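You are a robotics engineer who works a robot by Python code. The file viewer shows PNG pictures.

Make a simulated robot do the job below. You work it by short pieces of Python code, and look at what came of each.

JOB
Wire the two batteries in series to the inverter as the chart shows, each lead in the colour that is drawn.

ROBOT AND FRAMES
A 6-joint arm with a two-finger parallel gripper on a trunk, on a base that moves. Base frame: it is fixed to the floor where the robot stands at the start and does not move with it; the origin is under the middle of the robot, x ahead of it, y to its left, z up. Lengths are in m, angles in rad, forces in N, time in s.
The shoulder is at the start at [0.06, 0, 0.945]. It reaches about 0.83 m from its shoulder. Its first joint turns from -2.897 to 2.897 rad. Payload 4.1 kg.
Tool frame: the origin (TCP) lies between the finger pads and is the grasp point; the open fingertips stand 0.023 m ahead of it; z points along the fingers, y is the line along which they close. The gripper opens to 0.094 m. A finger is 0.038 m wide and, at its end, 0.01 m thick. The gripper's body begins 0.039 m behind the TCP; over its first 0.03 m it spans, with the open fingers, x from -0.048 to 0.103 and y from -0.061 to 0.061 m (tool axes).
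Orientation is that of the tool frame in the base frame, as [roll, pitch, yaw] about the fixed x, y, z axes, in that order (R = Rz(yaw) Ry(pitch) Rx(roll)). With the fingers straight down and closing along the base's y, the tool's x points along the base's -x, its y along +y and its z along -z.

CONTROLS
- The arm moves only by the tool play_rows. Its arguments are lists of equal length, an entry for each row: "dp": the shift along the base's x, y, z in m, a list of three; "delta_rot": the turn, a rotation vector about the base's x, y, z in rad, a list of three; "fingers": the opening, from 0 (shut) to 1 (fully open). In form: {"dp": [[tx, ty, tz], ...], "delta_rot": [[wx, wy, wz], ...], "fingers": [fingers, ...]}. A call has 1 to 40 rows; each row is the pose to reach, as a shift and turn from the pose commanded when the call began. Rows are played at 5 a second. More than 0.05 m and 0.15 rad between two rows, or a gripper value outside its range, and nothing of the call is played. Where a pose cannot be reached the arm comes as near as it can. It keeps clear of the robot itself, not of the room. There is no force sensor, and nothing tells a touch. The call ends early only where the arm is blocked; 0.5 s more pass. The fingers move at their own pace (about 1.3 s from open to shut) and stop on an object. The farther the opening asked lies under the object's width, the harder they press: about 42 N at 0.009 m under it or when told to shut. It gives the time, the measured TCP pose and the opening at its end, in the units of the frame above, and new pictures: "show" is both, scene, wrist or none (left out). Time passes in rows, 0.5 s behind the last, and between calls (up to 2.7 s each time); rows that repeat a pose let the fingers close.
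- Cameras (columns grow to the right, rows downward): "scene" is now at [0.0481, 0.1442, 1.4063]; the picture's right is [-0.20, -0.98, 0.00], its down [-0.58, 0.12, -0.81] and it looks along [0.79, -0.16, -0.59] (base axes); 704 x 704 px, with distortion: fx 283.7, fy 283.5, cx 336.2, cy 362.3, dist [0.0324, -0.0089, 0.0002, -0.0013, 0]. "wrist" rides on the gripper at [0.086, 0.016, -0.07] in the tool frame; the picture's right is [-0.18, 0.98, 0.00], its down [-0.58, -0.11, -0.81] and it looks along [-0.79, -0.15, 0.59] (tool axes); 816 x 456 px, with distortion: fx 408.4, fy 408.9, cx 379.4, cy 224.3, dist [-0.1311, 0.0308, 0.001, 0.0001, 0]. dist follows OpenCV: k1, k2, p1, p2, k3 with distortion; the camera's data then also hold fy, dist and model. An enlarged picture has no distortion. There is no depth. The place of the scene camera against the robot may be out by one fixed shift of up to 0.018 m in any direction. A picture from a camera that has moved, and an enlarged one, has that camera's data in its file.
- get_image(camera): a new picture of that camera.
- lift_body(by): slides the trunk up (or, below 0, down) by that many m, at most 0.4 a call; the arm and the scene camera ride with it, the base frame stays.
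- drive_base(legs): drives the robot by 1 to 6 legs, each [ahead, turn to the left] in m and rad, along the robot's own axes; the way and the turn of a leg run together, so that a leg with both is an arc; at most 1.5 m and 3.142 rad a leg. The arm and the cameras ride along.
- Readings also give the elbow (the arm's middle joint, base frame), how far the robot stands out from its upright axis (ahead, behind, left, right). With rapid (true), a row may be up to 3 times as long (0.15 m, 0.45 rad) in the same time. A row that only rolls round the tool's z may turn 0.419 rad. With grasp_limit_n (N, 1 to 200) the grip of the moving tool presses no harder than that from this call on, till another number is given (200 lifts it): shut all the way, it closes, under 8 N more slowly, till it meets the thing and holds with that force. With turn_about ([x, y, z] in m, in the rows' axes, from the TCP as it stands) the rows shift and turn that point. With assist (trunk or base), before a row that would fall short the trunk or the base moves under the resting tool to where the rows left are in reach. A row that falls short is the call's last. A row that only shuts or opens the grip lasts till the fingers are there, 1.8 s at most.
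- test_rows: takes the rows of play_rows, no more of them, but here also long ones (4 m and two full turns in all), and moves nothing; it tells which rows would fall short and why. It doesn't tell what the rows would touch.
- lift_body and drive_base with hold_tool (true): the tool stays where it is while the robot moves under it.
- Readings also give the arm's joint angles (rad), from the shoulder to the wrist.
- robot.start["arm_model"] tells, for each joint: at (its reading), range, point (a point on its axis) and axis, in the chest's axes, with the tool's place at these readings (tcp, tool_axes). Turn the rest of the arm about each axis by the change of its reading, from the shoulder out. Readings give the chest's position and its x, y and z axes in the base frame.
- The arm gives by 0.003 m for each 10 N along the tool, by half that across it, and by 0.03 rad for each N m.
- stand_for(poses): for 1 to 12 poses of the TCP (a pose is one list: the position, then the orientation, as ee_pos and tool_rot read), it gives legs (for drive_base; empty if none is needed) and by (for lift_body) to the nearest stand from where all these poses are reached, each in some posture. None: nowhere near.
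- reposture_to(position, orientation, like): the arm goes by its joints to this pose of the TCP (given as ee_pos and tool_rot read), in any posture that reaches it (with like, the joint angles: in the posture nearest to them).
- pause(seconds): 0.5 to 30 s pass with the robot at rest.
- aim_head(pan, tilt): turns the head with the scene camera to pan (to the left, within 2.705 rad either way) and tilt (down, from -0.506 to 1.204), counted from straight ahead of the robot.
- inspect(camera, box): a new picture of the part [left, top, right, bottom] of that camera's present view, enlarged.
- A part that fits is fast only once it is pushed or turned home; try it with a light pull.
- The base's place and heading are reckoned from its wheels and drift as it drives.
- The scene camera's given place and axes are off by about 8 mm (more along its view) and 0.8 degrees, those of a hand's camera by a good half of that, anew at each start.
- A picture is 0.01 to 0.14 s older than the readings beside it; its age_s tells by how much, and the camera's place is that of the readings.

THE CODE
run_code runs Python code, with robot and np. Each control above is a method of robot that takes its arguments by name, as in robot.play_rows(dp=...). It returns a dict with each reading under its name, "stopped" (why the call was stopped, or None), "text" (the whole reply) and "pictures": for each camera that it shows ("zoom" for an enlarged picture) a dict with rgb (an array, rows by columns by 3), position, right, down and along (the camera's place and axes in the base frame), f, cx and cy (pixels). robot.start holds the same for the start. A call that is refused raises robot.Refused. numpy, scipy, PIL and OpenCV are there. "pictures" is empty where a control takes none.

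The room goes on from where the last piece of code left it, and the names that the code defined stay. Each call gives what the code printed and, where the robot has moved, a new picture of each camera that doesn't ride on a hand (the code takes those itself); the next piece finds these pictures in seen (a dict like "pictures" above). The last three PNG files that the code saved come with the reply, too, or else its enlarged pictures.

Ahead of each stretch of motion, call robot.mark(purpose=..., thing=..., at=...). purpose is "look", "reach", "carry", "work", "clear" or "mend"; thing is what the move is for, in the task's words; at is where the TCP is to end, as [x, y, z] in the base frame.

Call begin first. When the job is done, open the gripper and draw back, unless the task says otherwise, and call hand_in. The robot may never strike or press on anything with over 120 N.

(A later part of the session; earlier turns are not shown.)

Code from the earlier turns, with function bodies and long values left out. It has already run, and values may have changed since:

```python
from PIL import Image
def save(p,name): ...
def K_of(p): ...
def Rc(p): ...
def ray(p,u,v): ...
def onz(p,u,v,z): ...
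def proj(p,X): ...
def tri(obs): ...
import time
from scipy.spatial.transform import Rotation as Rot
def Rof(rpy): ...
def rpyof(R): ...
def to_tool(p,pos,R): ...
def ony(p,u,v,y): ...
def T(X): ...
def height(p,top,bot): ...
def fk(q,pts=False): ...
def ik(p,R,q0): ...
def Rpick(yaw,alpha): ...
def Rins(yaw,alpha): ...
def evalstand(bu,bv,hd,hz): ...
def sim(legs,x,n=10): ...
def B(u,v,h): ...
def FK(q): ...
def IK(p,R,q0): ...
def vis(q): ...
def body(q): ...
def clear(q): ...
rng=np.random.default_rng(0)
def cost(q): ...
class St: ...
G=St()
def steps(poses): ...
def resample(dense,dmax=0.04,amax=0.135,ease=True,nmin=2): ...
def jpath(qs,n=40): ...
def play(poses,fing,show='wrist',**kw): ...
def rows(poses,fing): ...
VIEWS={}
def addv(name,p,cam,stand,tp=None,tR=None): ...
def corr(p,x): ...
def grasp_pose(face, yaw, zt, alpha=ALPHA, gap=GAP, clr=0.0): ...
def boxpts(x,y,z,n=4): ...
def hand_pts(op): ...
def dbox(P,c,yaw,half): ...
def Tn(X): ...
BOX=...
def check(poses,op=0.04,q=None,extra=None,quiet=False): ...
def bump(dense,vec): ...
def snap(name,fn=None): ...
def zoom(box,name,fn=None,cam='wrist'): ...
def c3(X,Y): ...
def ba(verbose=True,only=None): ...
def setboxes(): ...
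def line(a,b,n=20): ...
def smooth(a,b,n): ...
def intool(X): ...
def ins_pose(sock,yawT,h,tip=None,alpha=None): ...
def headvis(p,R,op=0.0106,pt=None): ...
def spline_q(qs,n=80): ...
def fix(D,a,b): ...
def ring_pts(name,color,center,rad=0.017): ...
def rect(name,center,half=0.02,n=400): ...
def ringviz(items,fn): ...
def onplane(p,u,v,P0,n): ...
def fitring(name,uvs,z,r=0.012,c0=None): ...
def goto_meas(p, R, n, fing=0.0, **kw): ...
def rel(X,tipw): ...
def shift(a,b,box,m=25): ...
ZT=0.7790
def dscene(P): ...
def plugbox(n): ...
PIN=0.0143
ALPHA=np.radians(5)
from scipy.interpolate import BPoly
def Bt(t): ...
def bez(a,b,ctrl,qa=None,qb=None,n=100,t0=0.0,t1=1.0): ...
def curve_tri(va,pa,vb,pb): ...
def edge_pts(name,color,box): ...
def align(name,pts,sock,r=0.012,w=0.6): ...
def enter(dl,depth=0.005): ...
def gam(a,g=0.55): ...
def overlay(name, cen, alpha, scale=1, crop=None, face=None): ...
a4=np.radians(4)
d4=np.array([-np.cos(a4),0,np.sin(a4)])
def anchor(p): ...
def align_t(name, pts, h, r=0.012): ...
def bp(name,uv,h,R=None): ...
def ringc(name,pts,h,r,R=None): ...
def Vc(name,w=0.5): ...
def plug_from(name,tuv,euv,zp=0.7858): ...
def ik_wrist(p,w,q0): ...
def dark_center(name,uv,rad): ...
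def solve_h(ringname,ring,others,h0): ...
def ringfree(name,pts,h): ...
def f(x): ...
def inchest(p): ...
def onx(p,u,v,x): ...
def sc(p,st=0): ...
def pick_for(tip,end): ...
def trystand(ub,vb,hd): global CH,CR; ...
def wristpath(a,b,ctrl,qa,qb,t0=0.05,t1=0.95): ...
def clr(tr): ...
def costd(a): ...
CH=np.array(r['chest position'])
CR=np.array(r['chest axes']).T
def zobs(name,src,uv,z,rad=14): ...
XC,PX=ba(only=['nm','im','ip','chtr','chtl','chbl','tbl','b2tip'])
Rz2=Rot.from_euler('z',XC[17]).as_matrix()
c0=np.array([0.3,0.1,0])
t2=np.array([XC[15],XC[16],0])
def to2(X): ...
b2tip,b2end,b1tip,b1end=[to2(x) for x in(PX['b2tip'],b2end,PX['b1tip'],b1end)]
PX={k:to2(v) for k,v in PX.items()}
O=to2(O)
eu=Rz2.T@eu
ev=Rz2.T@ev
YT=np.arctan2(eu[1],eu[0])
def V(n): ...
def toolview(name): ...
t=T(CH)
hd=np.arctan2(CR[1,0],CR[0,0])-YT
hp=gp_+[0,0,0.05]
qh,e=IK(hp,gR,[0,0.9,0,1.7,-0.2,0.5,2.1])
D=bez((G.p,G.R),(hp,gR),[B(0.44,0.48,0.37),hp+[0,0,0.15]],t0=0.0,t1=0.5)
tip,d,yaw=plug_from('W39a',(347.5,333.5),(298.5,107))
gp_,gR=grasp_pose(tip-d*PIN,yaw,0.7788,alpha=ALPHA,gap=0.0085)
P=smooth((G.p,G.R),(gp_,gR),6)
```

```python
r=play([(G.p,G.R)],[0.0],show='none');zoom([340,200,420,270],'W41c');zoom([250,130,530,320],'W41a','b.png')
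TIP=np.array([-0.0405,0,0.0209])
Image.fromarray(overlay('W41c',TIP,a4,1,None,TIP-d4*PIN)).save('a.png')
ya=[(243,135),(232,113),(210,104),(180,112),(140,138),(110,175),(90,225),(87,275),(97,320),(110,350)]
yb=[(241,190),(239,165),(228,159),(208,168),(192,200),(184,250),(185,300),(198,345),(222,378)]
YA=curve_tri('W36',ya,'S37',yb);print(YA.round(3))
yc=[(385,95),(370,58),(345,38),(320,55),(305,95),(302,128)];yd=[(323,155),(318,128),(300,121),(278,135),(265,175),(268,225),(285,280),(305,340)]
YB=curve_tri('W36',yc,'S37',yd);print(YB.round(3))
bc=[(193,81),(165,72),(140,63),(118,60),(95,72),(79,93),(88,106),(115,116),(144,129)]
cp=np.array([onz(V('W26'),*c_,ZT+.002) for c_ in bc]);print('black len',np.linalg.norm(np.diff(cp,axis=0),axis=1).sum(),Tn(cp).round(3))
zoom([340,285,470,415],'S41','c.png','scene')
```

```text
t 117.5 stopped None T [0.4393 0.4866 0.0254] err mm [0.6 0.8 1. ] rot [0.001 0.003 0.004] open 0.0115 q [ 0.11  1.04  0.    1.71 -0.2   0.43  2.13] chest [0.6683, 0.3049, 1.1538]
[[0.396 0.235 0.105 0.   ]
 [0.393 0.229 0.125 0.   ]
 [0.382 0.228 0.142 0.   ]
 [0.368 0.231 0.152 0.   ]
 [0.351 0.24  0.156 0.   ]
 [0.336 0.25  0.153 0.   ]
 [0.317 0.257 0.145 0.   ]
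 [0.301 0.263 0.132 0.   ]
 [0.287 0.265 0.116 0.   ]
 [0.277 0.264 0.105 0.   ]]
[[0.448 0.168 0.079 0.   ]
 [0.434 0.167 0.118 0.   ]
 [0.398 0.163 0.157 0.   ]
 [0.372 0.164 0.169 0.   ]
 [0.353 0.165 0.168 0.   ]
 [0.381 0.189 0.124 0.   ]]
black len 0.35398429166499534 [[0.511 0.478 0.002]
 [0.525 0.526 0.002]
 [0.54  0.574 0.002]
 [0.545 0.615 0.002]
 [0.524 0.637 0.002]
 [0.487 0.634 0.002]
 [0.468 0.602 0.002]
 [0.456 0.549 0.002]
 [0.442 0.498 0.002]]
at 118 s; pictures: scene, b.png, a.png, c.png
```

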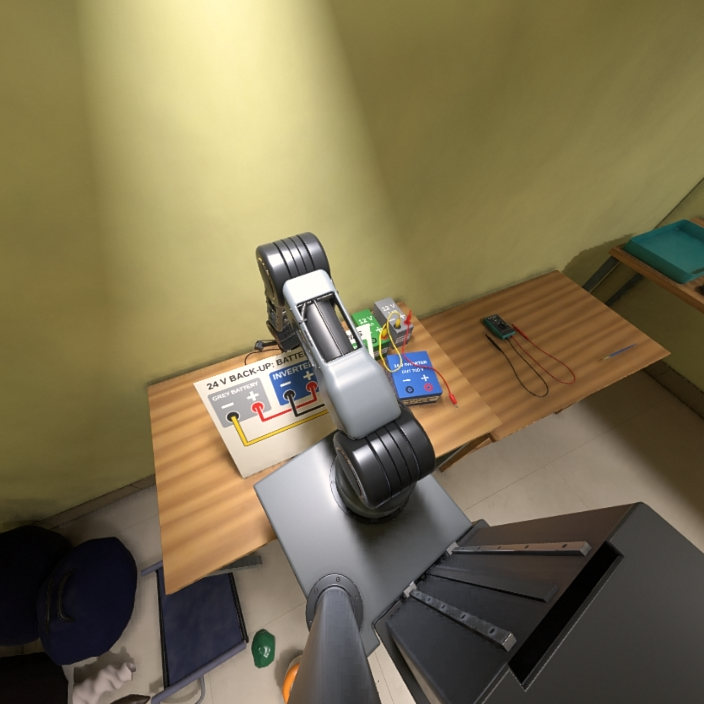

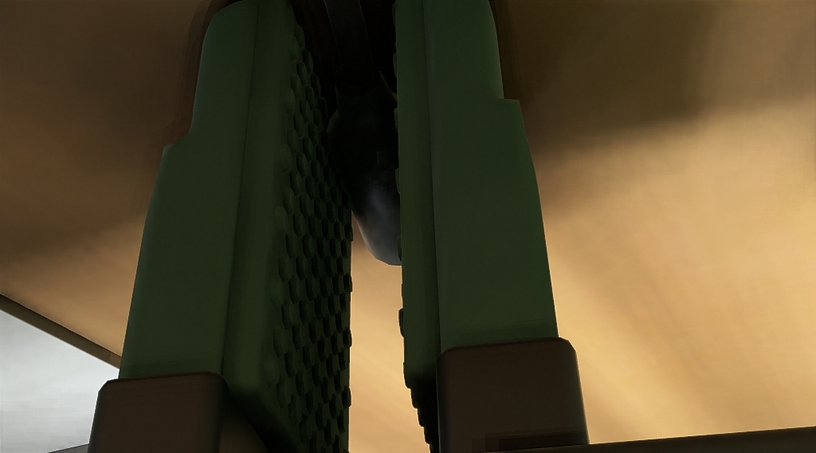

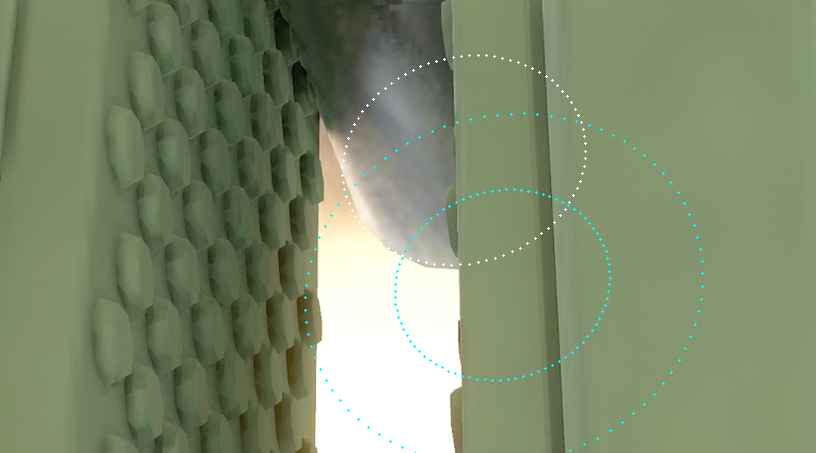

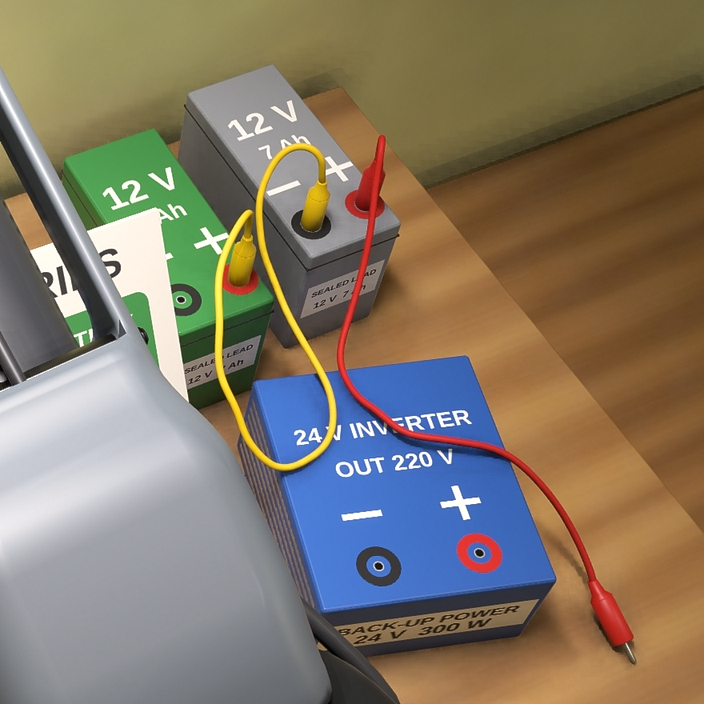

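```python
TIP=np.array([-0.0408,0,0.0206])
s41a=[(249,232),(249,212),(238,225),(226,260),(219,310),(220,365),(234,410),(254,450),(280,467)]
YA=curve_tri('S41',s41a,'W36',ya);print(YA.round(3))
print(curve_tri('S41',s41a,'S37',yb).round(3))
s41b=[(323,180),(318,152),(298,146),(272,165),(260,210),(268,260),(292,320),(322,370),(333,410),(318,452),(280,467)]
w37=[(752,280),(775,305),(800,305),(815,270),(808,230),(770,195),(720,165),(680,145),(662,118),(675,85),(715,57),(760,55),(815,75)]
YB=curve_tri('S41',s41b,'W37',w37);print(YB.round(3))
print('r1',T(tri([(V('S41'),634,662),(V('W37a'),82,268),(V('S37'),578,617)])[0]),tri([(V('S41'),593,582),(V('W37a'),228,340),(V('S37'),543,536)]))
r1tip=tri([(V('S41'),634,662),(V('W37a'),82,268),(V('S37'),578,617)])[0];r1end=tri([(V('S41'),593,582),(V('W37a'),228,340),(V('S37'),543,536)])[0];print(T(r1end))
```

```text
[[0.368 0.209 0.136 0.   ]
 [0.367 0.213 0.156 0.   ]
 [0.359 0.225 0.159 0.   ]
 [0.341 0.242 0.157 0.   ]
 [0.32  0.256 0.146 0.   ]
 [0.298 0.265 0.128 0.   ]
 [0.28  0.264 0.109 0.   ]
 [0.268 0.263 0.1   0.02 ]
 [0.26  0.257 0.102 0.035]]
[[0.366 0.21  0.138 0.   ]
 [0.37  0.211 0.151 0.   ]
 [0.384 0.205 0.122 0.   ]
 [0.338 0.245 0.162 0.   ]
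 [0.32  0.256 0.146 0.   ]
 [0.3   0.263 0.124 0.   ]
 [0.278 0.265 0.113 0.   ]
 [0.271 0.25  0.072 0.   ]
 [0.222 0.274 0.142 0.   ]]
[[0.368 0.166 0.16  0.   ]
 [0.403 0.144 0.139 0.   ]
 [0.399 0.163 0.156 0.001]
 [0.403 0.175 0.141 0.   ]
 [0.387 0.189 0.126 0.   ]
 [0.362 0.196 0.111 0.   ]
 [0.331 0.194 0.09  0.   ]
 [0.259 0.231 0.154 0.   ]
 [0.273 0.199 0.08  0.   ]
 [0.255 0.218 0.073 0.   ]
 [0.232 0.265 0.122 0.   ]]
r1 [0.0946 0.0927 0.0054] (array([ 0.802 , -0.0871,  0.8041]), [0.0011006733139409697, 0.00041240429774687436, 0.001084233437740333])
[0.1406 0.0955 0.0251]
at 118 s; pictures: none, as the robot has not moved
```

```python
BOX['arch_g']=([0.36,0.15,0.135],0,[0.04,0.05,0.045]);BOX['arch_n']=([0.335,0.238,0.13],0,[0.04,0.03,0.033])
YAW=10
up,uR=ins_pose(PX['nm'],YAW,0.075);qu,e=IK(up,uR,[1.2,0.9,0,2,1.8,1.5,0]);print(qu,e)
F_,H_=hand_pts(0.012);F_=np.r_[F_[::3],[TIP]];H_=H_[::2]
qs,_=IK(G.p,G.R,G.q);B1E=B(0.5075,0.4724,0.005)
def mkpath(x,n=24):
    ctrl=[G.p+[0,0,0.07],B(*x[0:3]),B(*x[3:6]),up+[0,0,0.02]]
    bp_=BPoly(np.array([G.p]+ctrl+[up])[:,None,:],[0,1]);ts=np.linspace(0,1,n);Pp=bp_(ts)
    wb=BPoly(np.array([qs[4:],qs[4:],qs[4:]*0.66+qu[4:]*0.34+x[6:9],qs[4:]*0.33+qu[4:]*0.67+x[9:12],qu[4:]])[:,None,:],[0,1]);W=wb(ts)
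    q=qs.copy();Q=[]
    for p,w in zip(Pp,W):
        q=q.copy();q[4:]=w
        for it in range(3):
            p0_,R0_,J=FK(q);ax1=-CR[:,2];ax2=np.cross(J[2]-J[1],J[4]-J[2]);ax2/=np.linalg.norm(ax2)
            Jm=np.stack([np.cross(ax1,p0_-J[0]),np.cross(ax2,p0_-J[1]),np.cross(ax2,p0_-J[2])],1)
            dq=np.linalg.solve(Jm,p-p0_);q[[0,1,3]]+=dq
            if np.abs(dq).max()<2e-3: break
        Q.append(q)
    return Q
NEED={'chart':0.045,'wall':0.04,'arch_g':0.02,'arch_n':0.008,'fin1':0.03,'green':0.03,'plate':0.05}
def pcost(x,verbose=False):
    Q=mkpath(x);c_=0;prev=None;far=0;mn={}
    for q in Q:
        p,R,J=FK(q);arm=np.array([J[3]*(1-s)+J[4]*s for s in np.linspace(0,1,8)])
        A=Tn(np.r_[p+F_@R.T,p+H_@R.T,arm]);rad=np.r_[np.zeros(len(A)-8),[0.06]*8]
        for k,d in dscene(A).items():
            if k in NEED: m=(d-rad).min();mn[k]=min(mn.get(k,9),m);c_+=2000*max(0,NEED[k]-m)**2
        if prev is not None: c_+=np.linalg.norm(p-prev[0])+0.2*Rot.from_matrix(R@prev[1].T).magnitude()
        prev=(p,R);far=max(far,np.linalg.norm(p+R@[0.012,0,0.017]-B1E));c_+=20*max(0,0.3-q[5])**2
    if verbose: print({k:round(v,3) for k,v in mn.items()},'far',far)
    return c_+6*far
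x=np.r_[0.46,0.36,0.22,0.42,0.24,0.26,np.zeros(6)];cb=pcost(x,True);t0=time.time();sg=np.r_[[0.02]*6,[0.2]*6]
while time.time()-t0<50:
    y=x+rng.normal(size=12)*sg*rng.choice([0.3,1])*(rng.random(12)<0.4);cy=pcost(y)
    if cy<cb: x,cb=y,cy
print(cb,x);pcost(x,True);XB=x
```

```text
[1.133  0.8164 0.     2.2558 2.0097 1.4536 0.0632] 1.1024701692038176e-11
{'green': np.float64(0.076), 'wall': np.float64(0.038), 'fin1': np.float64(0.06), 'plate': np.float64(0.117), 'arch_g': np.float64(0.004), 'arch_n': np.float64(0.006), 'chart': np.float64(0.015)} far 0.3444130307310466
6.044161027903097 [ 0.4326  0.284   0.0326  0.4803  0.4135  0.4563  0.2437  0.1929 -0.924
 -2.7016  0.1104  2.2237]
{'green': np.float64(0.076), 'wall': np.float64(0.05), 'fin1': np.float64(0.042), 'plate': np.float64(0.117), 'arch_g': np.float64(0.004), 'arch_n': np.float64(0.006), 'chart': np.float64(0.015)} far 0.3435384597208993
at 118 s; pictures: none, as the robot has not moved
```

```python
up,uR=ins_pose(PX['nm'],24,0.08);qu,e=IK(up,uR,[1.2,0.9,0,2,1.8,1.5,0]);print(qu,e)
def show(x):
    for q in mkpath(x,16):
        p,R,J=FK(q);arm=np.array([J[3]*(1-s)+J[4]*s for s in np.linspace(0,1,8)])
        A=Tn(np.r_[p+F_@R.T,p+H_@R.T,arm]);rad=np.r_[np.zeros(len(A)-8),[0.06]*8]
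        print(T(p+R@TIP).round(3),q.round(2),{k:round((d-rad).min()*1000) for k,d in dscene(A).items() if k in('chart','wall','arch_g','arch_n','fin1')},round(np.linalg.norm(p+R@[0.012,0,0.017]-B1E),3))
show(np.r_[0.46,0.38,0.22,0.42,0.27,0.245,np.zeros(6)])
```

```text
[1.175  0.8364 0.     2.1102 1.71   1.4543 0.194 ] 5.210593004309674e-10
[0.426 0.445 0.007] [ 0.11  1.05  0.    1.71 -0.2   0.43  2.13] {'wall': 56, 'fin1': 80, 'arch_g': 242, 'arch_n': 185, 'chart': 42} 0.07
[0.427 0.441 0.032] [ 0.12  0.97  0.    1.75 -0.18  0.43  2.12] {'wall': 55, 'fin1': 77, 'arch_g': 236, 'arch_n': 178, 'chart': 46} 0.072
[0.427 0.43  0.059] [ 0.15  0.9   0.    1.79 -0.13  0.46  2.07] {'wall': 52, 'fin1': 70, 'arch_g': 223, 'arch_n': 166, 'chart': 55} 0.084
[0.426 0.413 0.086] [ 0.21  0.82  0.    1.82 -0.06  0.5   1.99] {'wall': 47, 'fin1': 64, 'arch_g': 203, 'arch_n': 148, 'chart': 66} 0.104
[0.423 0.393 0.112] [0.27 0.75 0.   1.84 0.03 0.55 1.9 ] {'wall': 43, 'fin1': 67, 'arch_g': 179, 'arch_n': 126, 'chart': 75} 0.131
[0.419 0.37  0.134] [0.36 0.7  0.   1.85 0.14 0.61 1.79] {'wall': 41, 'fin1': 77, 'arch_g': 151, 'arch_n': 104, 'chart': 66} 0.161
[0.413 0.348 0.153] [0.45 0.65 0.   1.85 0.27 0.68 1.66] {'wall': 43, 'fin1': 84, 'arch_g': 124, 'arch_n': 85, 'chart': 55} 0.191
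[0.405 0.326 0.167] [0.55 0.62 0.   1.84 0.41 0.75 1.51] {'wall': 48, 'fin1': 96, 'arch_g': 99, 'arch_n': 65, 'chart': 46} 0.221
[0.397 0.306 0.177] [0.66 0.61 0.   1.85 0.56 0.83 1.36] {'wall': 59, 'fin1': 110, 'arch_g': 77, 'arch_n': 46, 'chart': 35} 0.248
[0.388 0.289 0.184] [0.77 0.61 0.   1.85 0.72 0.92 1.2 ] {'wall': 75, 'fin1': 123, 'arch_g': 60, 'arch_n': 32, 'chart': 27} 0.273
[0.379 0.275 0.187] [0.88 0.62 0.   1.87 0.88 1.   1.04] {'wall': 96, 'fin1': 134, 'arch_g': 47, 'arch_n': 25, 'chart': 29} 0.295
[0.372 0.265 0.187] [0.97 0.65 0.   1.9  1.04 1.09 0.87] {'wall': 123, 'fin1': 143, 'arch_g': 35, 'arch_n': 24, 'chart': 30} 0.314
[0.366 0.258 0.186] [1.06 0.68 0.   1.95 1.21 1.18 0.71] {'wall': 154, 'fin1': 150, 'arch_g': 25, 'arch_n': 23, 'chart': 36} 0.329
[0.363 0.253 0.184] [1.12 0.73 0.   2.   1.37 1.27 0.54] {'wall': 174, 'fin1': 153, 'arch_g': 15, 'arch_n': 21, 'chart': 37} 0.339
[0.363 0.25  0.18 ] [1.16 0.78 0.   2.06 1.54 1.36 0.36] {'wall': 182, 'fin1': 146, 'arch_g': 4, 'arch_n': 17, 'chart': 36} 0.346
[0.367 0.247 0.176] [1.17 0.84 0.   2.11 1.71 1.45 0.19] {'wall': 187, 'fin1': 132, 'arch_g': -3, 'arch_n': 11, 'chart': 30} 0.347
at 118 s; pictures: none, as the robot has not moved
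```

```python
xb=np.r_[0.46,0.37,0.22,0.425,0.25,0.25,np.zeros(6)]
D=fix([FK(q)[:2] for q in mkpath(xb,80)],(G.p,G.R),(up,uR));P=resample(D,dmax=0.025,amax=0.11);check(P,op=0.012,extra=[TIP])
t=robot.test_rows(**rows(P,0.))['text'];print(t)
if t.startswith('every'):
    robot.mark(purpose='carry',thing='black lead plug to green battery -',at=ins_pose(PX['nm'],12,-0.014)[0].tolist())
    r=play(P,0.0,show='none');snap('W42','a.png');zoom([270,270,450,420],'S42','b.png','scene')
```

```text
rows 25 step [0.024 0.106] ikerr 0.0 maxdq [0.08 0.06 0.   0.03 0.11 0.06 0.11] qmin [ 0.11  0.61  0.    1.72 -0.19  0.43  0.19] qmax [1.18 1.02 0.   2.11 1.71 1.45 2.13]
{('hand', 'arch_g'): (-4, 23), ('fing', 'table'): (8, 0), ('hand', 'arch_n'): (11, 24), ('fing', 'arch_n'): (13, 24), ('fing', 'arch_g'): (23, 24), ('hand', 'chart'): (30, 24), ('hand', 'wall'): (40, 7), ('arm', 'chart'): (47, 0), ('fing', 'plug_np'): (49, 24)}
every row is in reach
t 122.8 stopped None T [0.3527 0.2394 0.2191] err mm [ 0.8 -0.8  0.8] rot [-0.002  0.001  0.005] open 0.0115 q [1.18 0.83 0.   2.11 1.71 1.45 0.2 ] chest [0.6683, 0.3047, 1.1538]
at 123 s; pictures: scene, a.png, b.png
```

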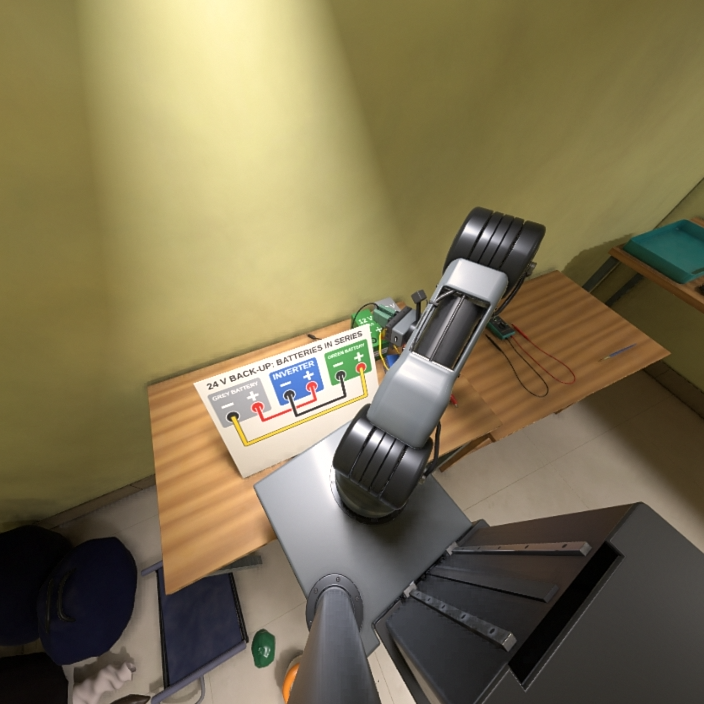

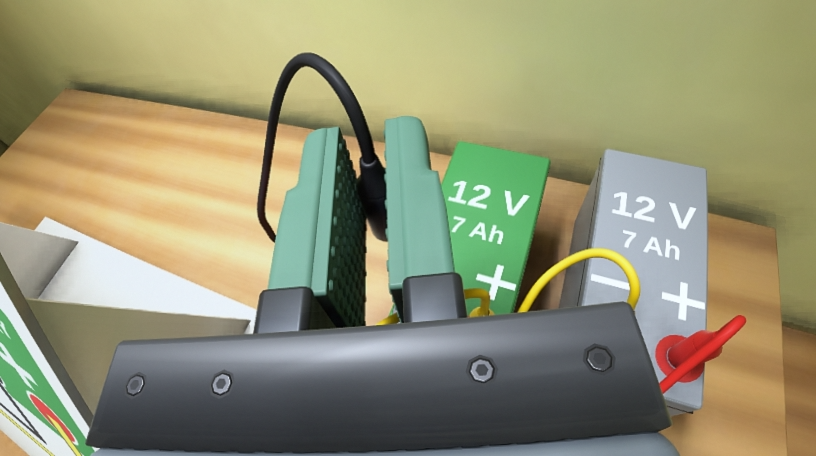

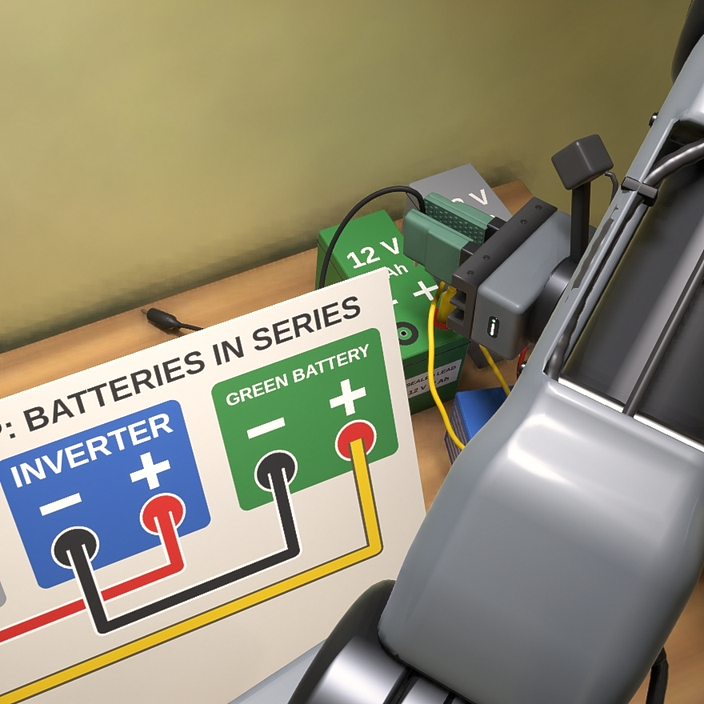

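```python
hp,hR=ins_pose(PX['nm'],13,0.012)
P=smooth((G.p,G.R),(hp,hR),8);check(P,op=0.012,extra=[TIP])
r=play(P,0.0,show='none');snap('W43','a.png');zoom([340,215,420,300],'W43c');zoom([420,150,720,320],'W43e','b.png')
Image.fromarray(overlay('W43c',TIP+d4*0.012,a4,1,None,TIP-d4*PIN)).save('c.png')
```

```text
rows 8 step [0.013 0.037] ikerr 0.0 maxdq [0.01 0.04 0.   0.   0.05 0.01 0.04] qmin [ 1.15  0.84  0.    2.11  1.72  1.45 -0.01] qmax [1.17 1.04 0.   2.12 1.95 1.49 0.19]
{('fing', 'arch_n'): (-27, 7), ('hand', 'arch_n'): (-17, 7), ('hand', 'arch_g'): (-12, 2), ('fing', 'plug_np'): (6, 6), ('fing', 'arch_g'): (6, 2), ('fing', 'green'): (13, 7), ('hand', 'chart'): (25, 7), ('hand', 'green'): (30, 7), ('hand', 'inv'): (36, 7), ('arm', 'inv'): (41, 7), ('hand', 'plug_np'): (41, 4), ('hand', 'grey'): (49, 7)}
t 125.3 stopped None T [0.3526 0.2427 0.1507] err mm [ 1.7 -0.7  0.4] rot [-0.003 -0.001 -0.   ] open 0.0115 q [ 1.14  1.03  0.    2.11  1.95  1.48 -0.  ] chest [0.6683, 0.3049, 1.1538]
at 125 s; pictures: scene, a.png, b.png, c.png
```

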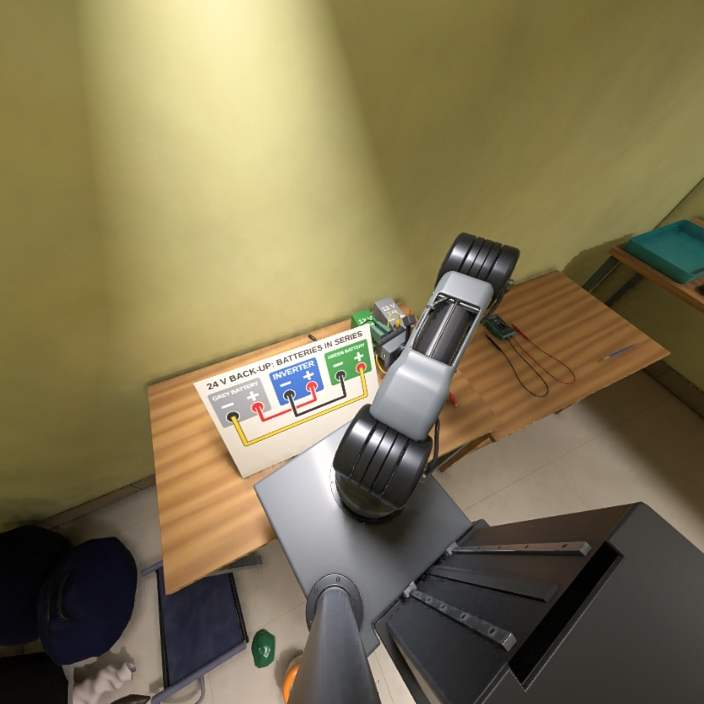

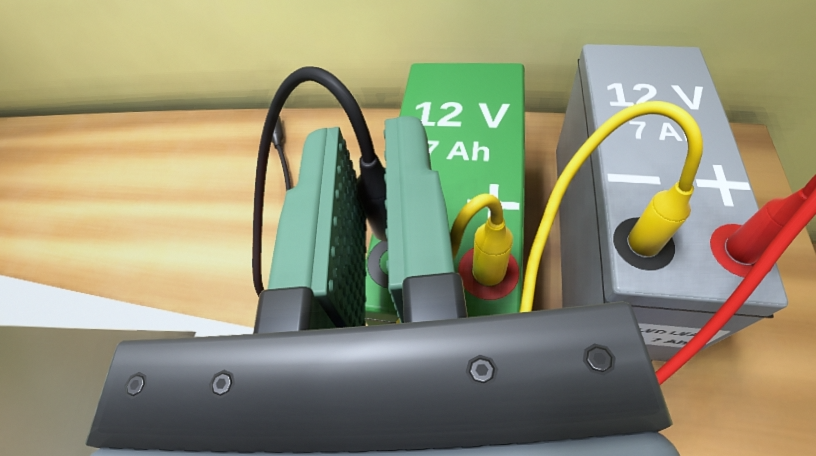

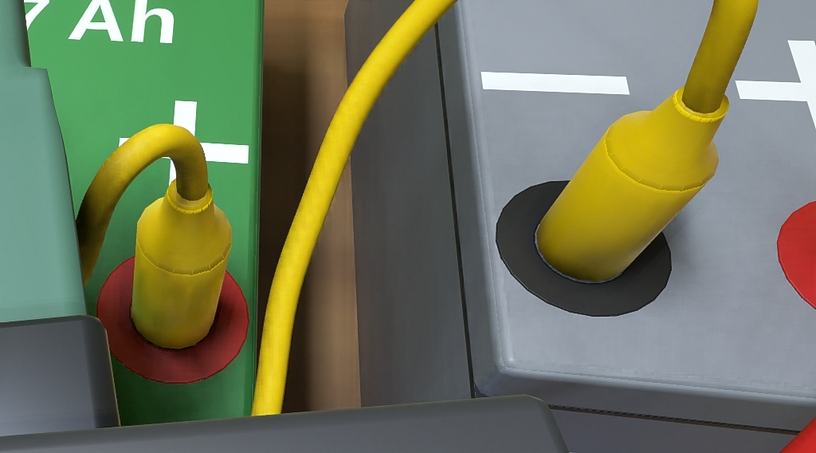

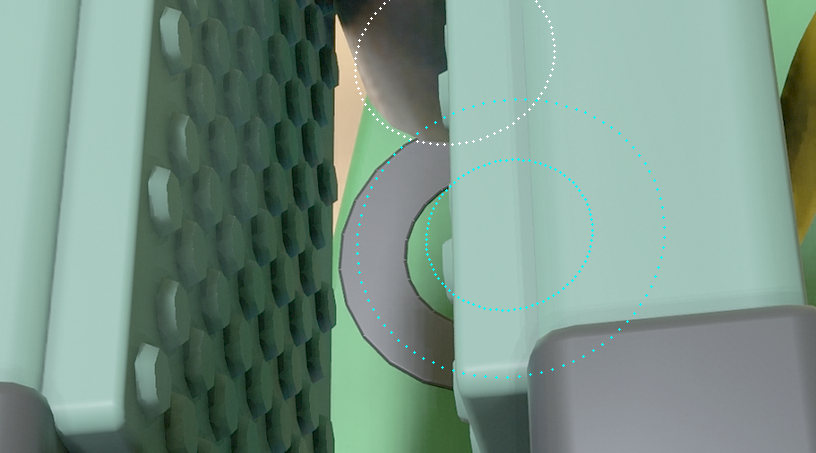

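```python
ring=[(415,139),(375,170),(350,212),(340,265),(348,310),(372,350),(410,376),(452,389)];ringi=[(449,186),(420,212),(405,255),(413,292),(450,321)]
gmr=[(565,181),(520,192),(498,220),(503,260),(540,298),(590,316),(640,310),(667,285),(671,255)]
npr=[(130,258),(103,285),(97,315),(112,355),(150,378),(190,382),(228,362),(247,325),(240,290)]
solve_h('W43c',ring,[(lambda h:ringfree('W43e',gmr,h),np.linalg.norm(PX['gm']-PX['nm'])),(lambda h:ringfree('W43e',npr,h),np.linalg.norm(PX['np']-PX['nm']))],0.012)
V('W43');print(T(VIEWS['W43']['tp']+VIEWS['W43']['tR']@TIP),T(PX['nm']))
```

```text
0.01 [-2.34 -0.91  0.  ] [np.float64(-2.78), np.float64(-0.95)]
0.012 [-1.38 -1.36  0.  ] [np.float64(-1.31), np.float64(-0.29)]
0.014 [-0.42 -1.81  0.  ] [np.float64(0.15), np.float64(0.38)]
[0.3685 0.2468 0.1084] [0.3673 0.2469 0.0959]
at 125 s; pictures: none, as the robot has not moved
```

```python
dl=align_t('W43c',ring,0.013)
robot.mark(purpose='work',thing='black plug into green battery -',at=(G.p+dl-[0,0,0.014]).tolist())
p1=G.p+dl*[1,1,0]
r=play([(p1-[0,0,z],G.R) for z in(0.003,0.0075,0.0105)],0.0,show='none')
zoom([340,215,420,285],'W44c');zoom([420,130,720,300],'W44e','b.png')
Image.fromarray(overlay('W44c',TIP+d4*0.0025,a4,1,None,TIP-d4*PIN)).save('a.png')
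print(T(VIEWS['W44c']['tp']+VIEWS['W44c']['tR']@TIP))
```

```text
n 8 res 0.15 along,lat,dz [ -0.9   -1.62 -13.  ]
t 126.1 stopped None T [0.3508 0.2437 0.1396] err mm [ 1.2 -1.  -0.2] rot [-0.002 -0.001  0.001] open 0.0115 q [ 1.15  1.07  0.    2.09  1.95  1.49 -0.02] chest [0.6683, 0.3048, 1.1538]
[0.3672 0.2466 0.098 ]
at 126 s; pictures: scene, b.png, a.png
```

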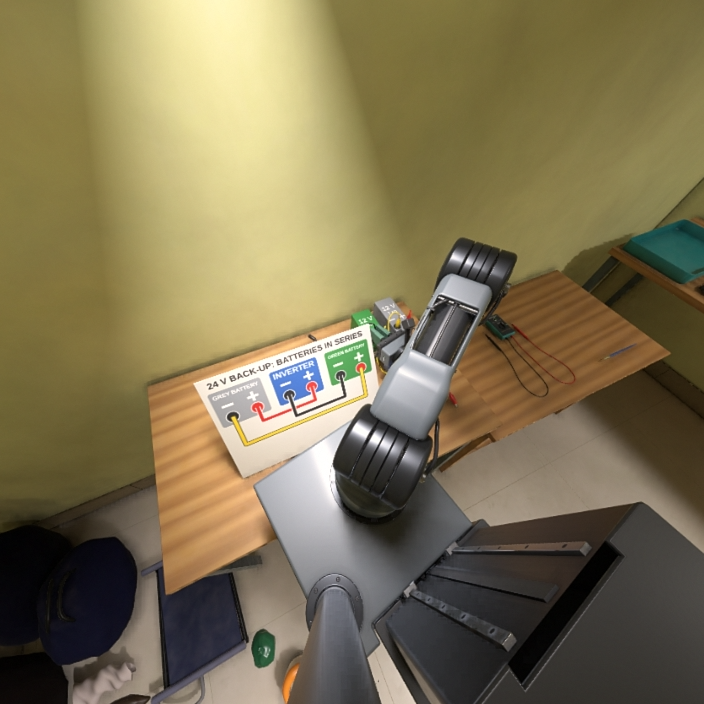

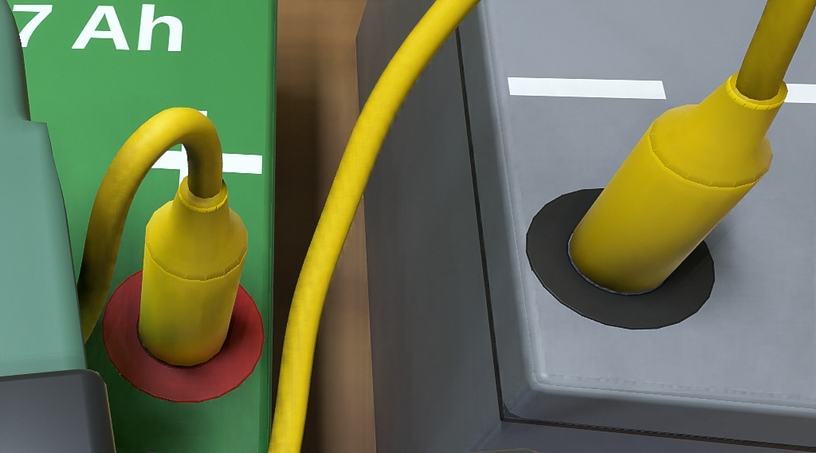

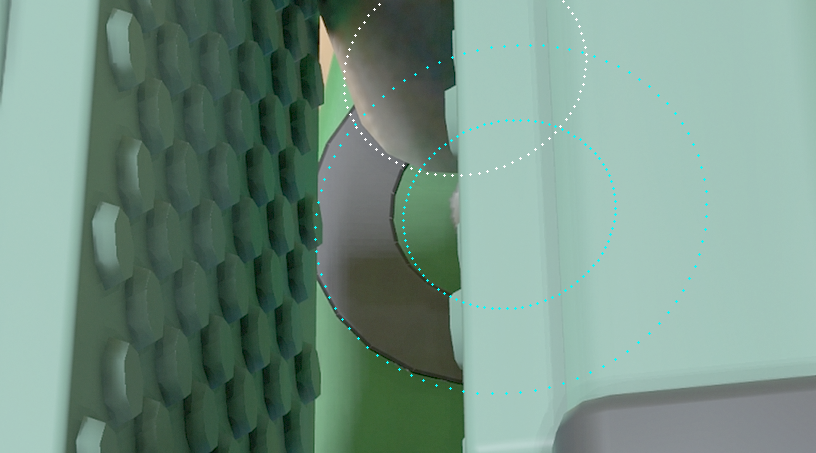

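```python
ring=[(354,104),(328,142),(318,172),(318,276),(340,318),(372,349),(412,372),(461,383)];ringi=[(409,164),(396,190),(392,218),(398,248),(418,277),(448,295)]
gmr=[(600,189),(555,197),(528,228),(533,268),(572,309),(625,328),(680,322),(709,296),(713,262)];npr=[(138,271),(110,297),(103,330),(119,372),(160,398),(203,401),(243,380),(263,340),(254,303)]
solve_h('W44c',ring,[(lambda h:ringfree('W44e',gmr,h),np.linalg.norm(PX['gm']-PX['nm'])),(lambda h:ringfree('W44e',npr,h),np.linalg.norm(PX['np']-PX['nm']))],0.002)
dl=0.5*(align_t('W44c',ring,0.002)+align_t('W44c',ringi,0.002,r=0.0065))
p1=G.p+dl*[.8,.8,0]
r=play([(p1-[0,0,z],G.R) for z in(0.0005,0.002,0.004,0.0058)],0.0,show='none')
zoom([340,215,420,285],'W45c');Image.fromarray(overlay('W45c',TIP-d4*0.0035,a4,1,None,TIP-d4*PIN)).save('a.png')
print(T(VIEWS['W45c']['tp']+VIEWS['W45c']['tR']@TIP))
```

```text
0.0 [-0.65  0.11  0.  ] [np.float64(-2.1), np.float64(-0.56)]
0.002 [ 0.37 -0.35  0.  ] [np.float64(-0.52), np.float64(0.14)]
0.004 [ 1.4  -0.81  0.  ] [np.float64(1.05), np.float64(0.84)]
n 8 res 0.15 along,lat,dz [ 0.38 -0.36 -2.  ]
n 6 res 0.05 along,lat,dz [ 0.14 -0.59 -2.  ]
t 127.2 stopped None T [0.3507 0.245  0.1349] err mm [ 1.1 -0.   0.9] rot [-0.006  0.002 -0.001] open 0.0115 q [ 1.14  1.08  0.    2.08  1.96  1.49 -0.03] chest [0.6679, 0.3049, 1.1539]
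[0.367  0.2484 0.0924]
at 127 s; pictures: scene, a.png
```

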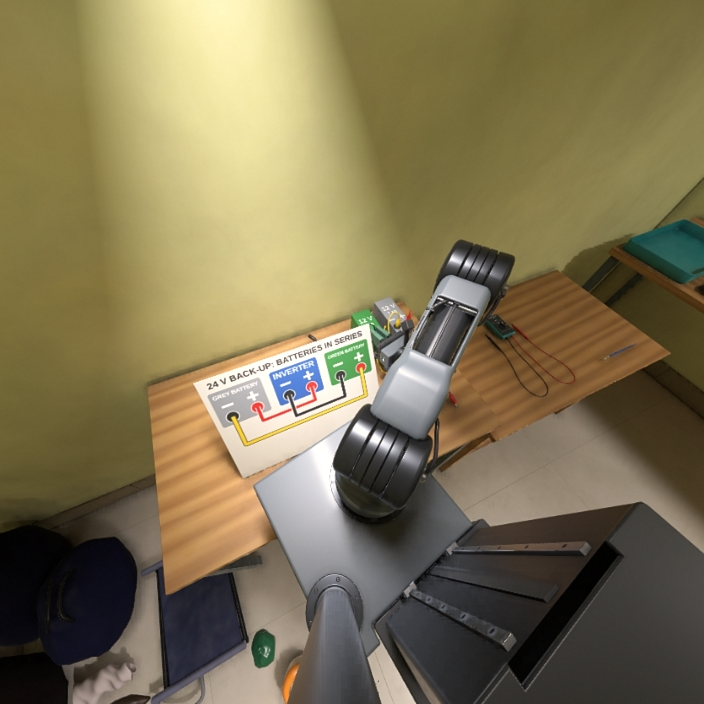

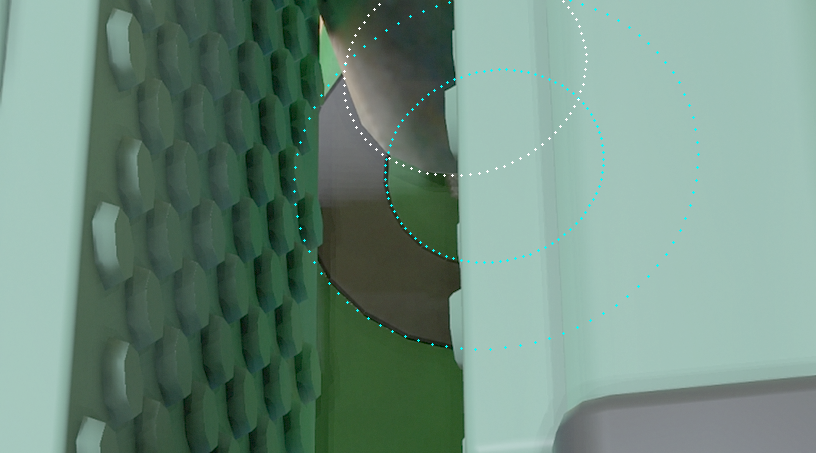

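```python
r=play([(G.p-[0,0,z],G.R) for z in(0.003,0.007,0.011,0.0142,0.0168)],0.0,show='none')
zoom([340,200,420,270],'W46c');snap('W46','b.png')
Image.fromarray(overlay('W46c',TIP-d4*PIN,a4,1,None,None)).save('a.png');print(T(VIEWS['W46c']['tp']+VIEWS['W46c']['tR']@TIP))
```

```text
t 128.4 stopped None T [0.3489 0.2436 0.1255] err mm [-0.9 -1.1  8.3] rot [-0.007 -0.016  0.002] open 0.0115 q [ 1.15  1.13  0.    2.05  1.95  1.51 -0.04] chest [0.667, 0.3052, 1.1531]
[0.3671 0.2474 0.0836]
at 128 s; pictures: scene, b.png, a.png
```

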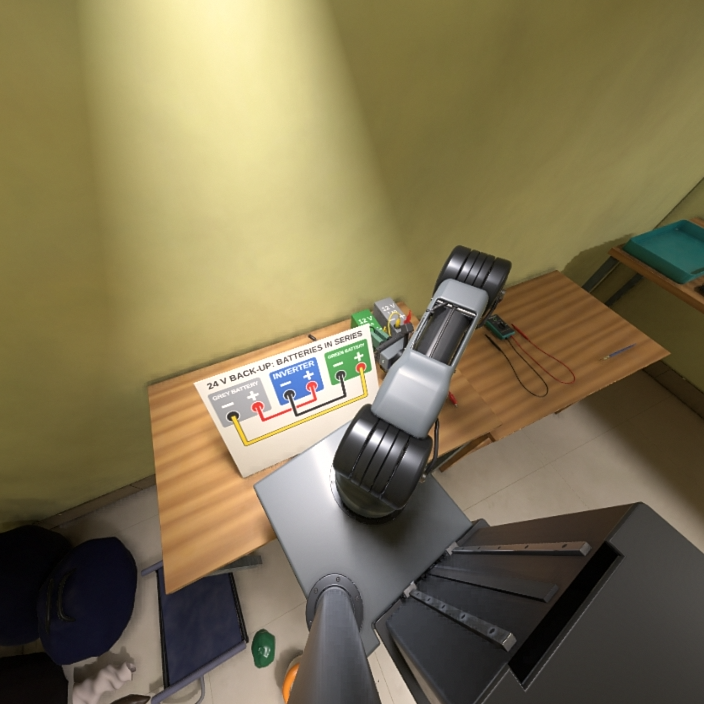

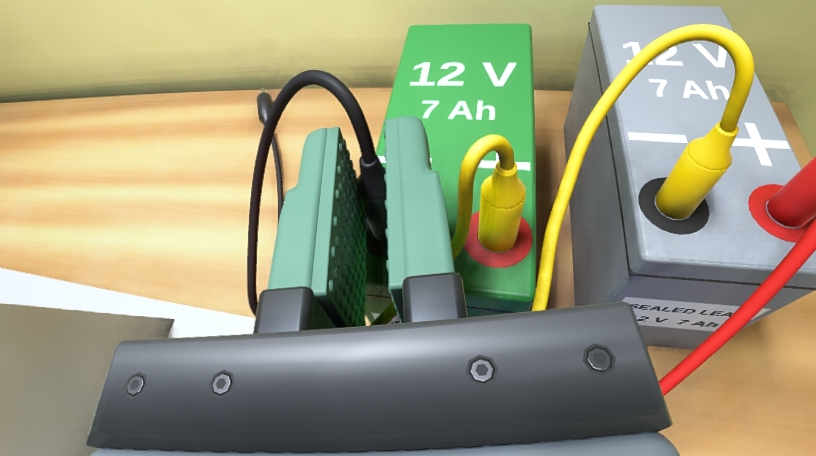

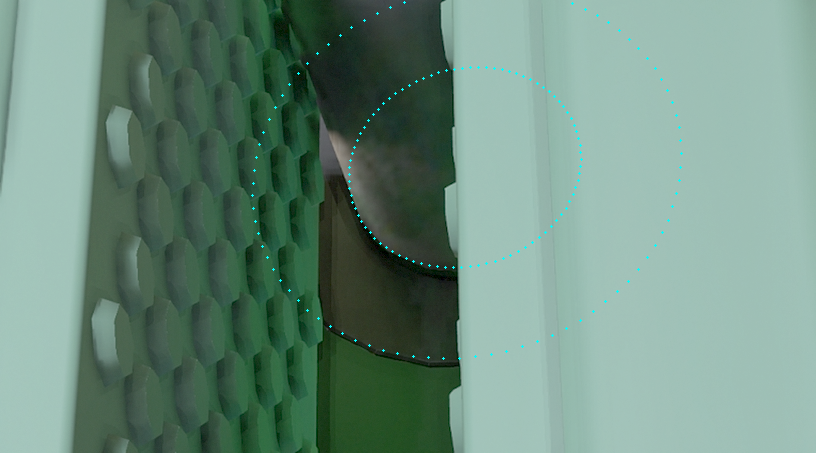

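```python
r=play([(G.p-[0,0,z],G.R) for z in(0.001,0.002)],0.0,show='none')
zoom([340,200,420,270],'W47c')
Image.fromarray(np.concatenate([gam(VIEWS['W46c']['rgb'],.45)[140:410,250:550],gam(VIEWS['W47c']['rgb'],.45)[140:410,250:550]],1)).resize((1200,540)).save('a.png');print(T(VIEWS['W47c']['tp']+VIEWS['W47c']['tR']@TIP))
```

```text
t 128.9 stopped None T [0.3488 0.2435 0.1254] err mm [-1.  -1.1 10.2] rot [-0.007 -0.021  0.   ] open 0.0115 q [ 1.15  1.13  0.    2.05  1.95  1.52 -0.04] chest [0.6669, 0.3053, 1.1529]
[0.3663 0.2472 0.0833]
at 129 s; pictures: scene, a.png
```

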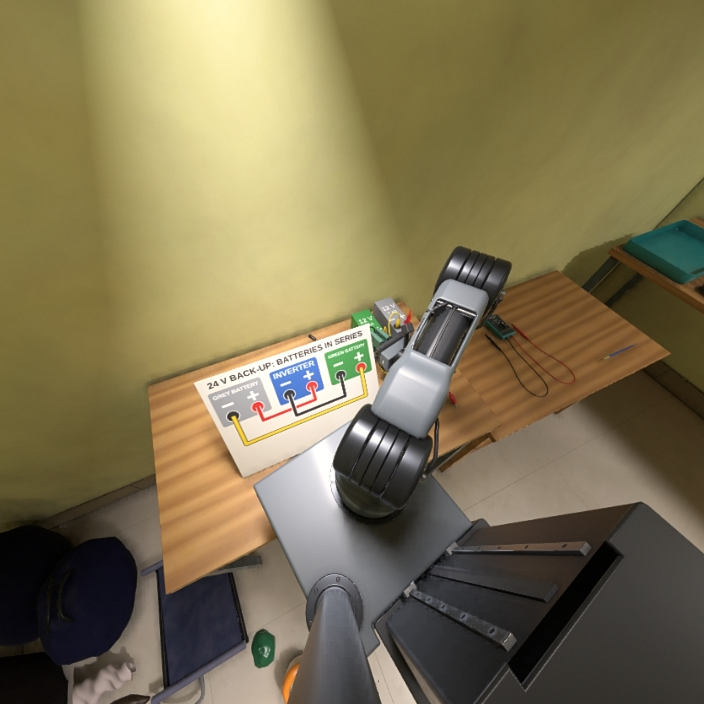

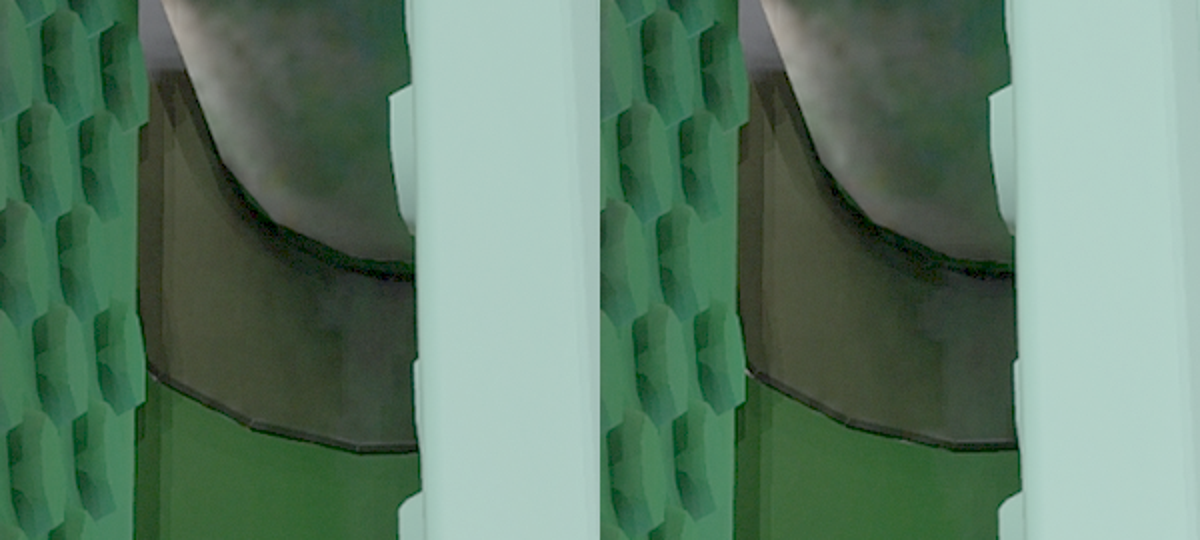

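```python
r=play([(G.p+[0,0,z],G.R) for z in(0.004,0.008,0.0106)],0.0,show='none')
zoom([340,200,420,270],'W48c')
Image.fromarray(np.concatenate([gam(VIEWS['W47c']['rgb'],.45)[140:410,250:550],gam(VIEWS['W48c']['rgb'],.45)[140:410,250:550]],1)).resize((1200,540)).save('a.png');print(T(VIEWS['W48c']['tp']+VIEWS['W48c']['tR']@TIP))
zoom([210,60,350,220],'W48b','b.png');zoom([280,305,360,385],'S48','c.png','scene')
```

```text
t 129.7 stopped None T [0.3511 0.2438 0.1248] err mm [ 1.3 -1.3 -1. ] rot [-0.005  0.001  0.001] open 0.0115 q [ 1.15  1.11  0.    2.07  1.96  1.5  -0.04] chest [0.669, 0.3038, 1.1526]
[0.3677 0.2474 0.0823]
at 130 s; pictures: scene, a.png, b.png, c.png
```

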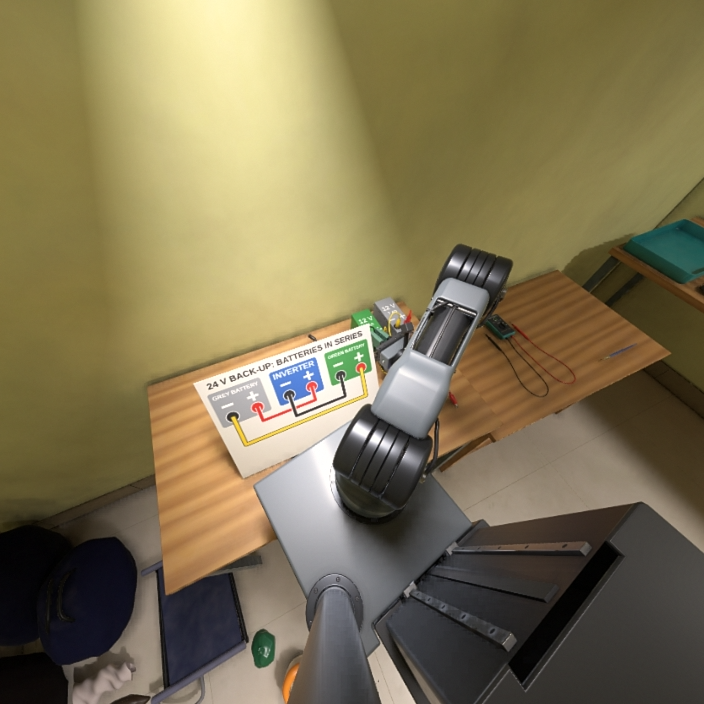

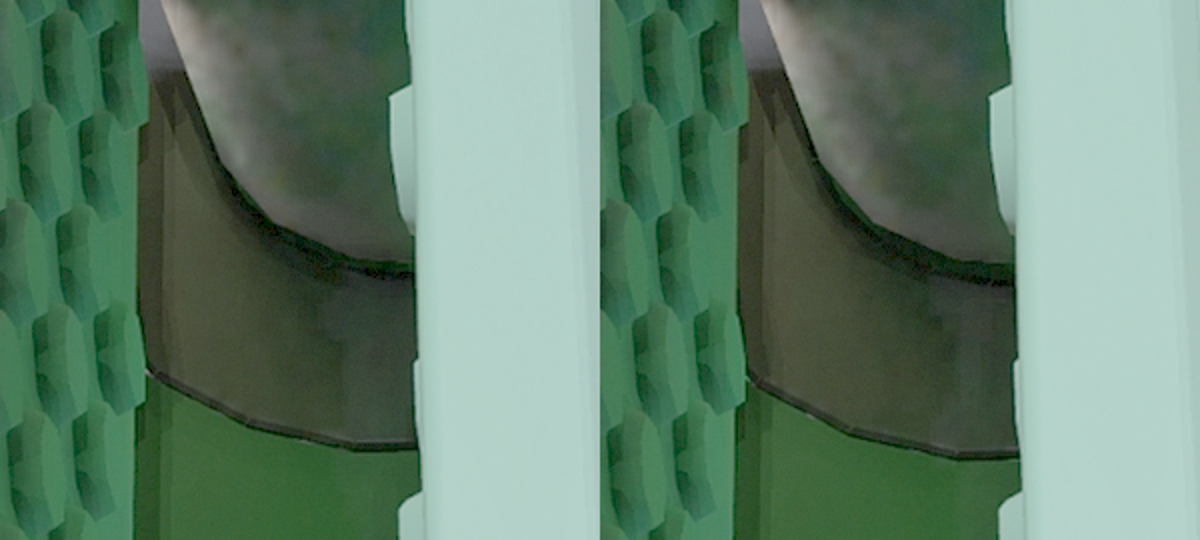

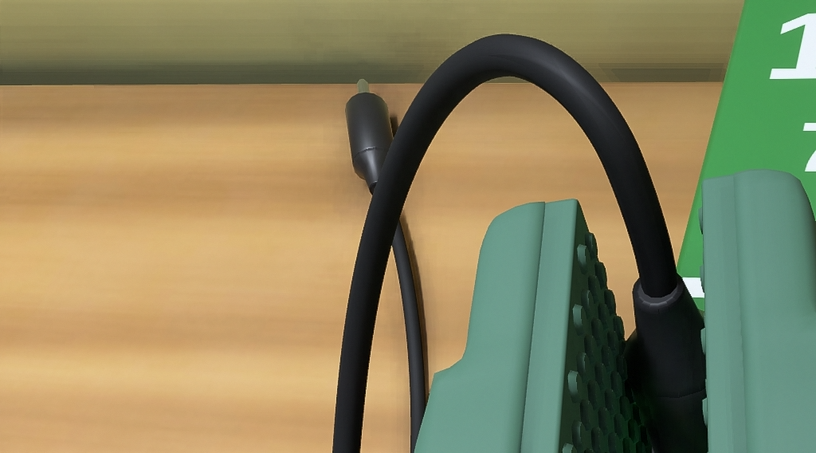

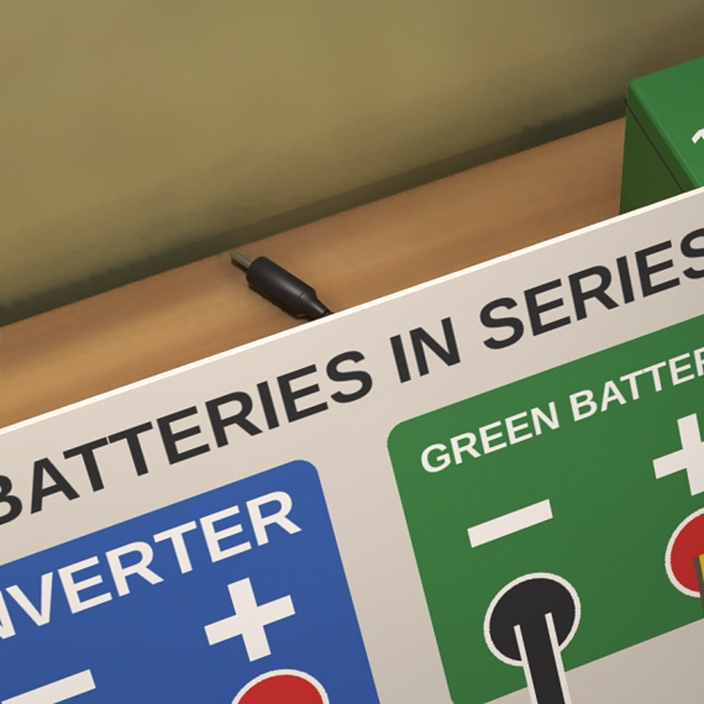

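```python
plugbox('nm');zp=0.7858
print(T(onz(V('W48b'),362,81,zp)),T(onz(V('S48'),232,253,zp)),tri([(V('W48b'),362,81),(V('S48'),232,253)]))
print(T(onz(V('W48b'),375.5,186,zp)),T(onz(V('S48'),322,311,zp)),tri([(V('W48b'),375.5,186),(V('S48'),322,311)]))
print('edge',[T(onz(V('W48b'),u,84,ZT))[0].round(4) for u in(20,300,700)])
tip=onz(V('W48b'),362,81,zp);end=onz(V('W48b'),375.5,186,zp)
d=(tip-end);print(np.linalg.norm(d),np.degrees(np.arctan2(d@ev,d@eu)))
gp_,gR=pick_for(tip,end);qg,e=IK(gp_,gR,[0.2,1.1,0,1.5,0,0.5,-0.5]);print(T(gp_),qg,e);check([(gp_,gR)],op=0.028,q=qg)
for uv in[(396,225),(412,300),(418,400)]: print('cord',T(onz(V('W48b'),*uv,ZT+.003)))
Image.fromarray(VIEWS['W39']['rgb'][0:456,560:816]).resize((512,912)).save('a.png')
```

```text
[0.5465 0.4103 0.0068] [0.5464 0.4109 0.0068] (array([1.2595, 0.1478, 0.7852]), [9.182275931168605e-05, 9.182275931160677e-05])
[0.5023 0.389  0.0068] [0.5039 0.3884 0.0068] (array([1.2119, 0.1344, 0.7864]), [0.0006996144978488315, 0.00069961449784872])
edge [np.float64(0.5532), np.float64(0.553), np.float64(0.5527)]
0.04903934852712051 25.65923987261716
[0.5075 0.3915 0.0246] [ 0.346   1.1464  0.      1.4515  0.1096  0.4748 -0.7074] 1.0895942930816705e-10
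rows 1 step [0.238 2.986] ikerr 0.0 maxdq [0.8  0.03 0.   0.62 1.85 1.02 0.67] qmin [ 0.35  1.15  0.    1.45  0.11  0.47 -0.71] qmax [ 0.35  1.15  0.    1.45  0.11  0.47 -0.71]
{('fing', 'table'): (0, 0), ('hand', 'wall'): (8, 0), ('arm', 'wall'): (19, 0), ('fing', 'wall'): (30, 0), ('hand', 'fin1'): (46, 0)}
cord [0.4911 0.38   0.003 ]
cord [0.4646 0.3656 0.003 ]
cord [0.4328 0.3528 0.003 ]
at 130 s; pictures: a.png
```

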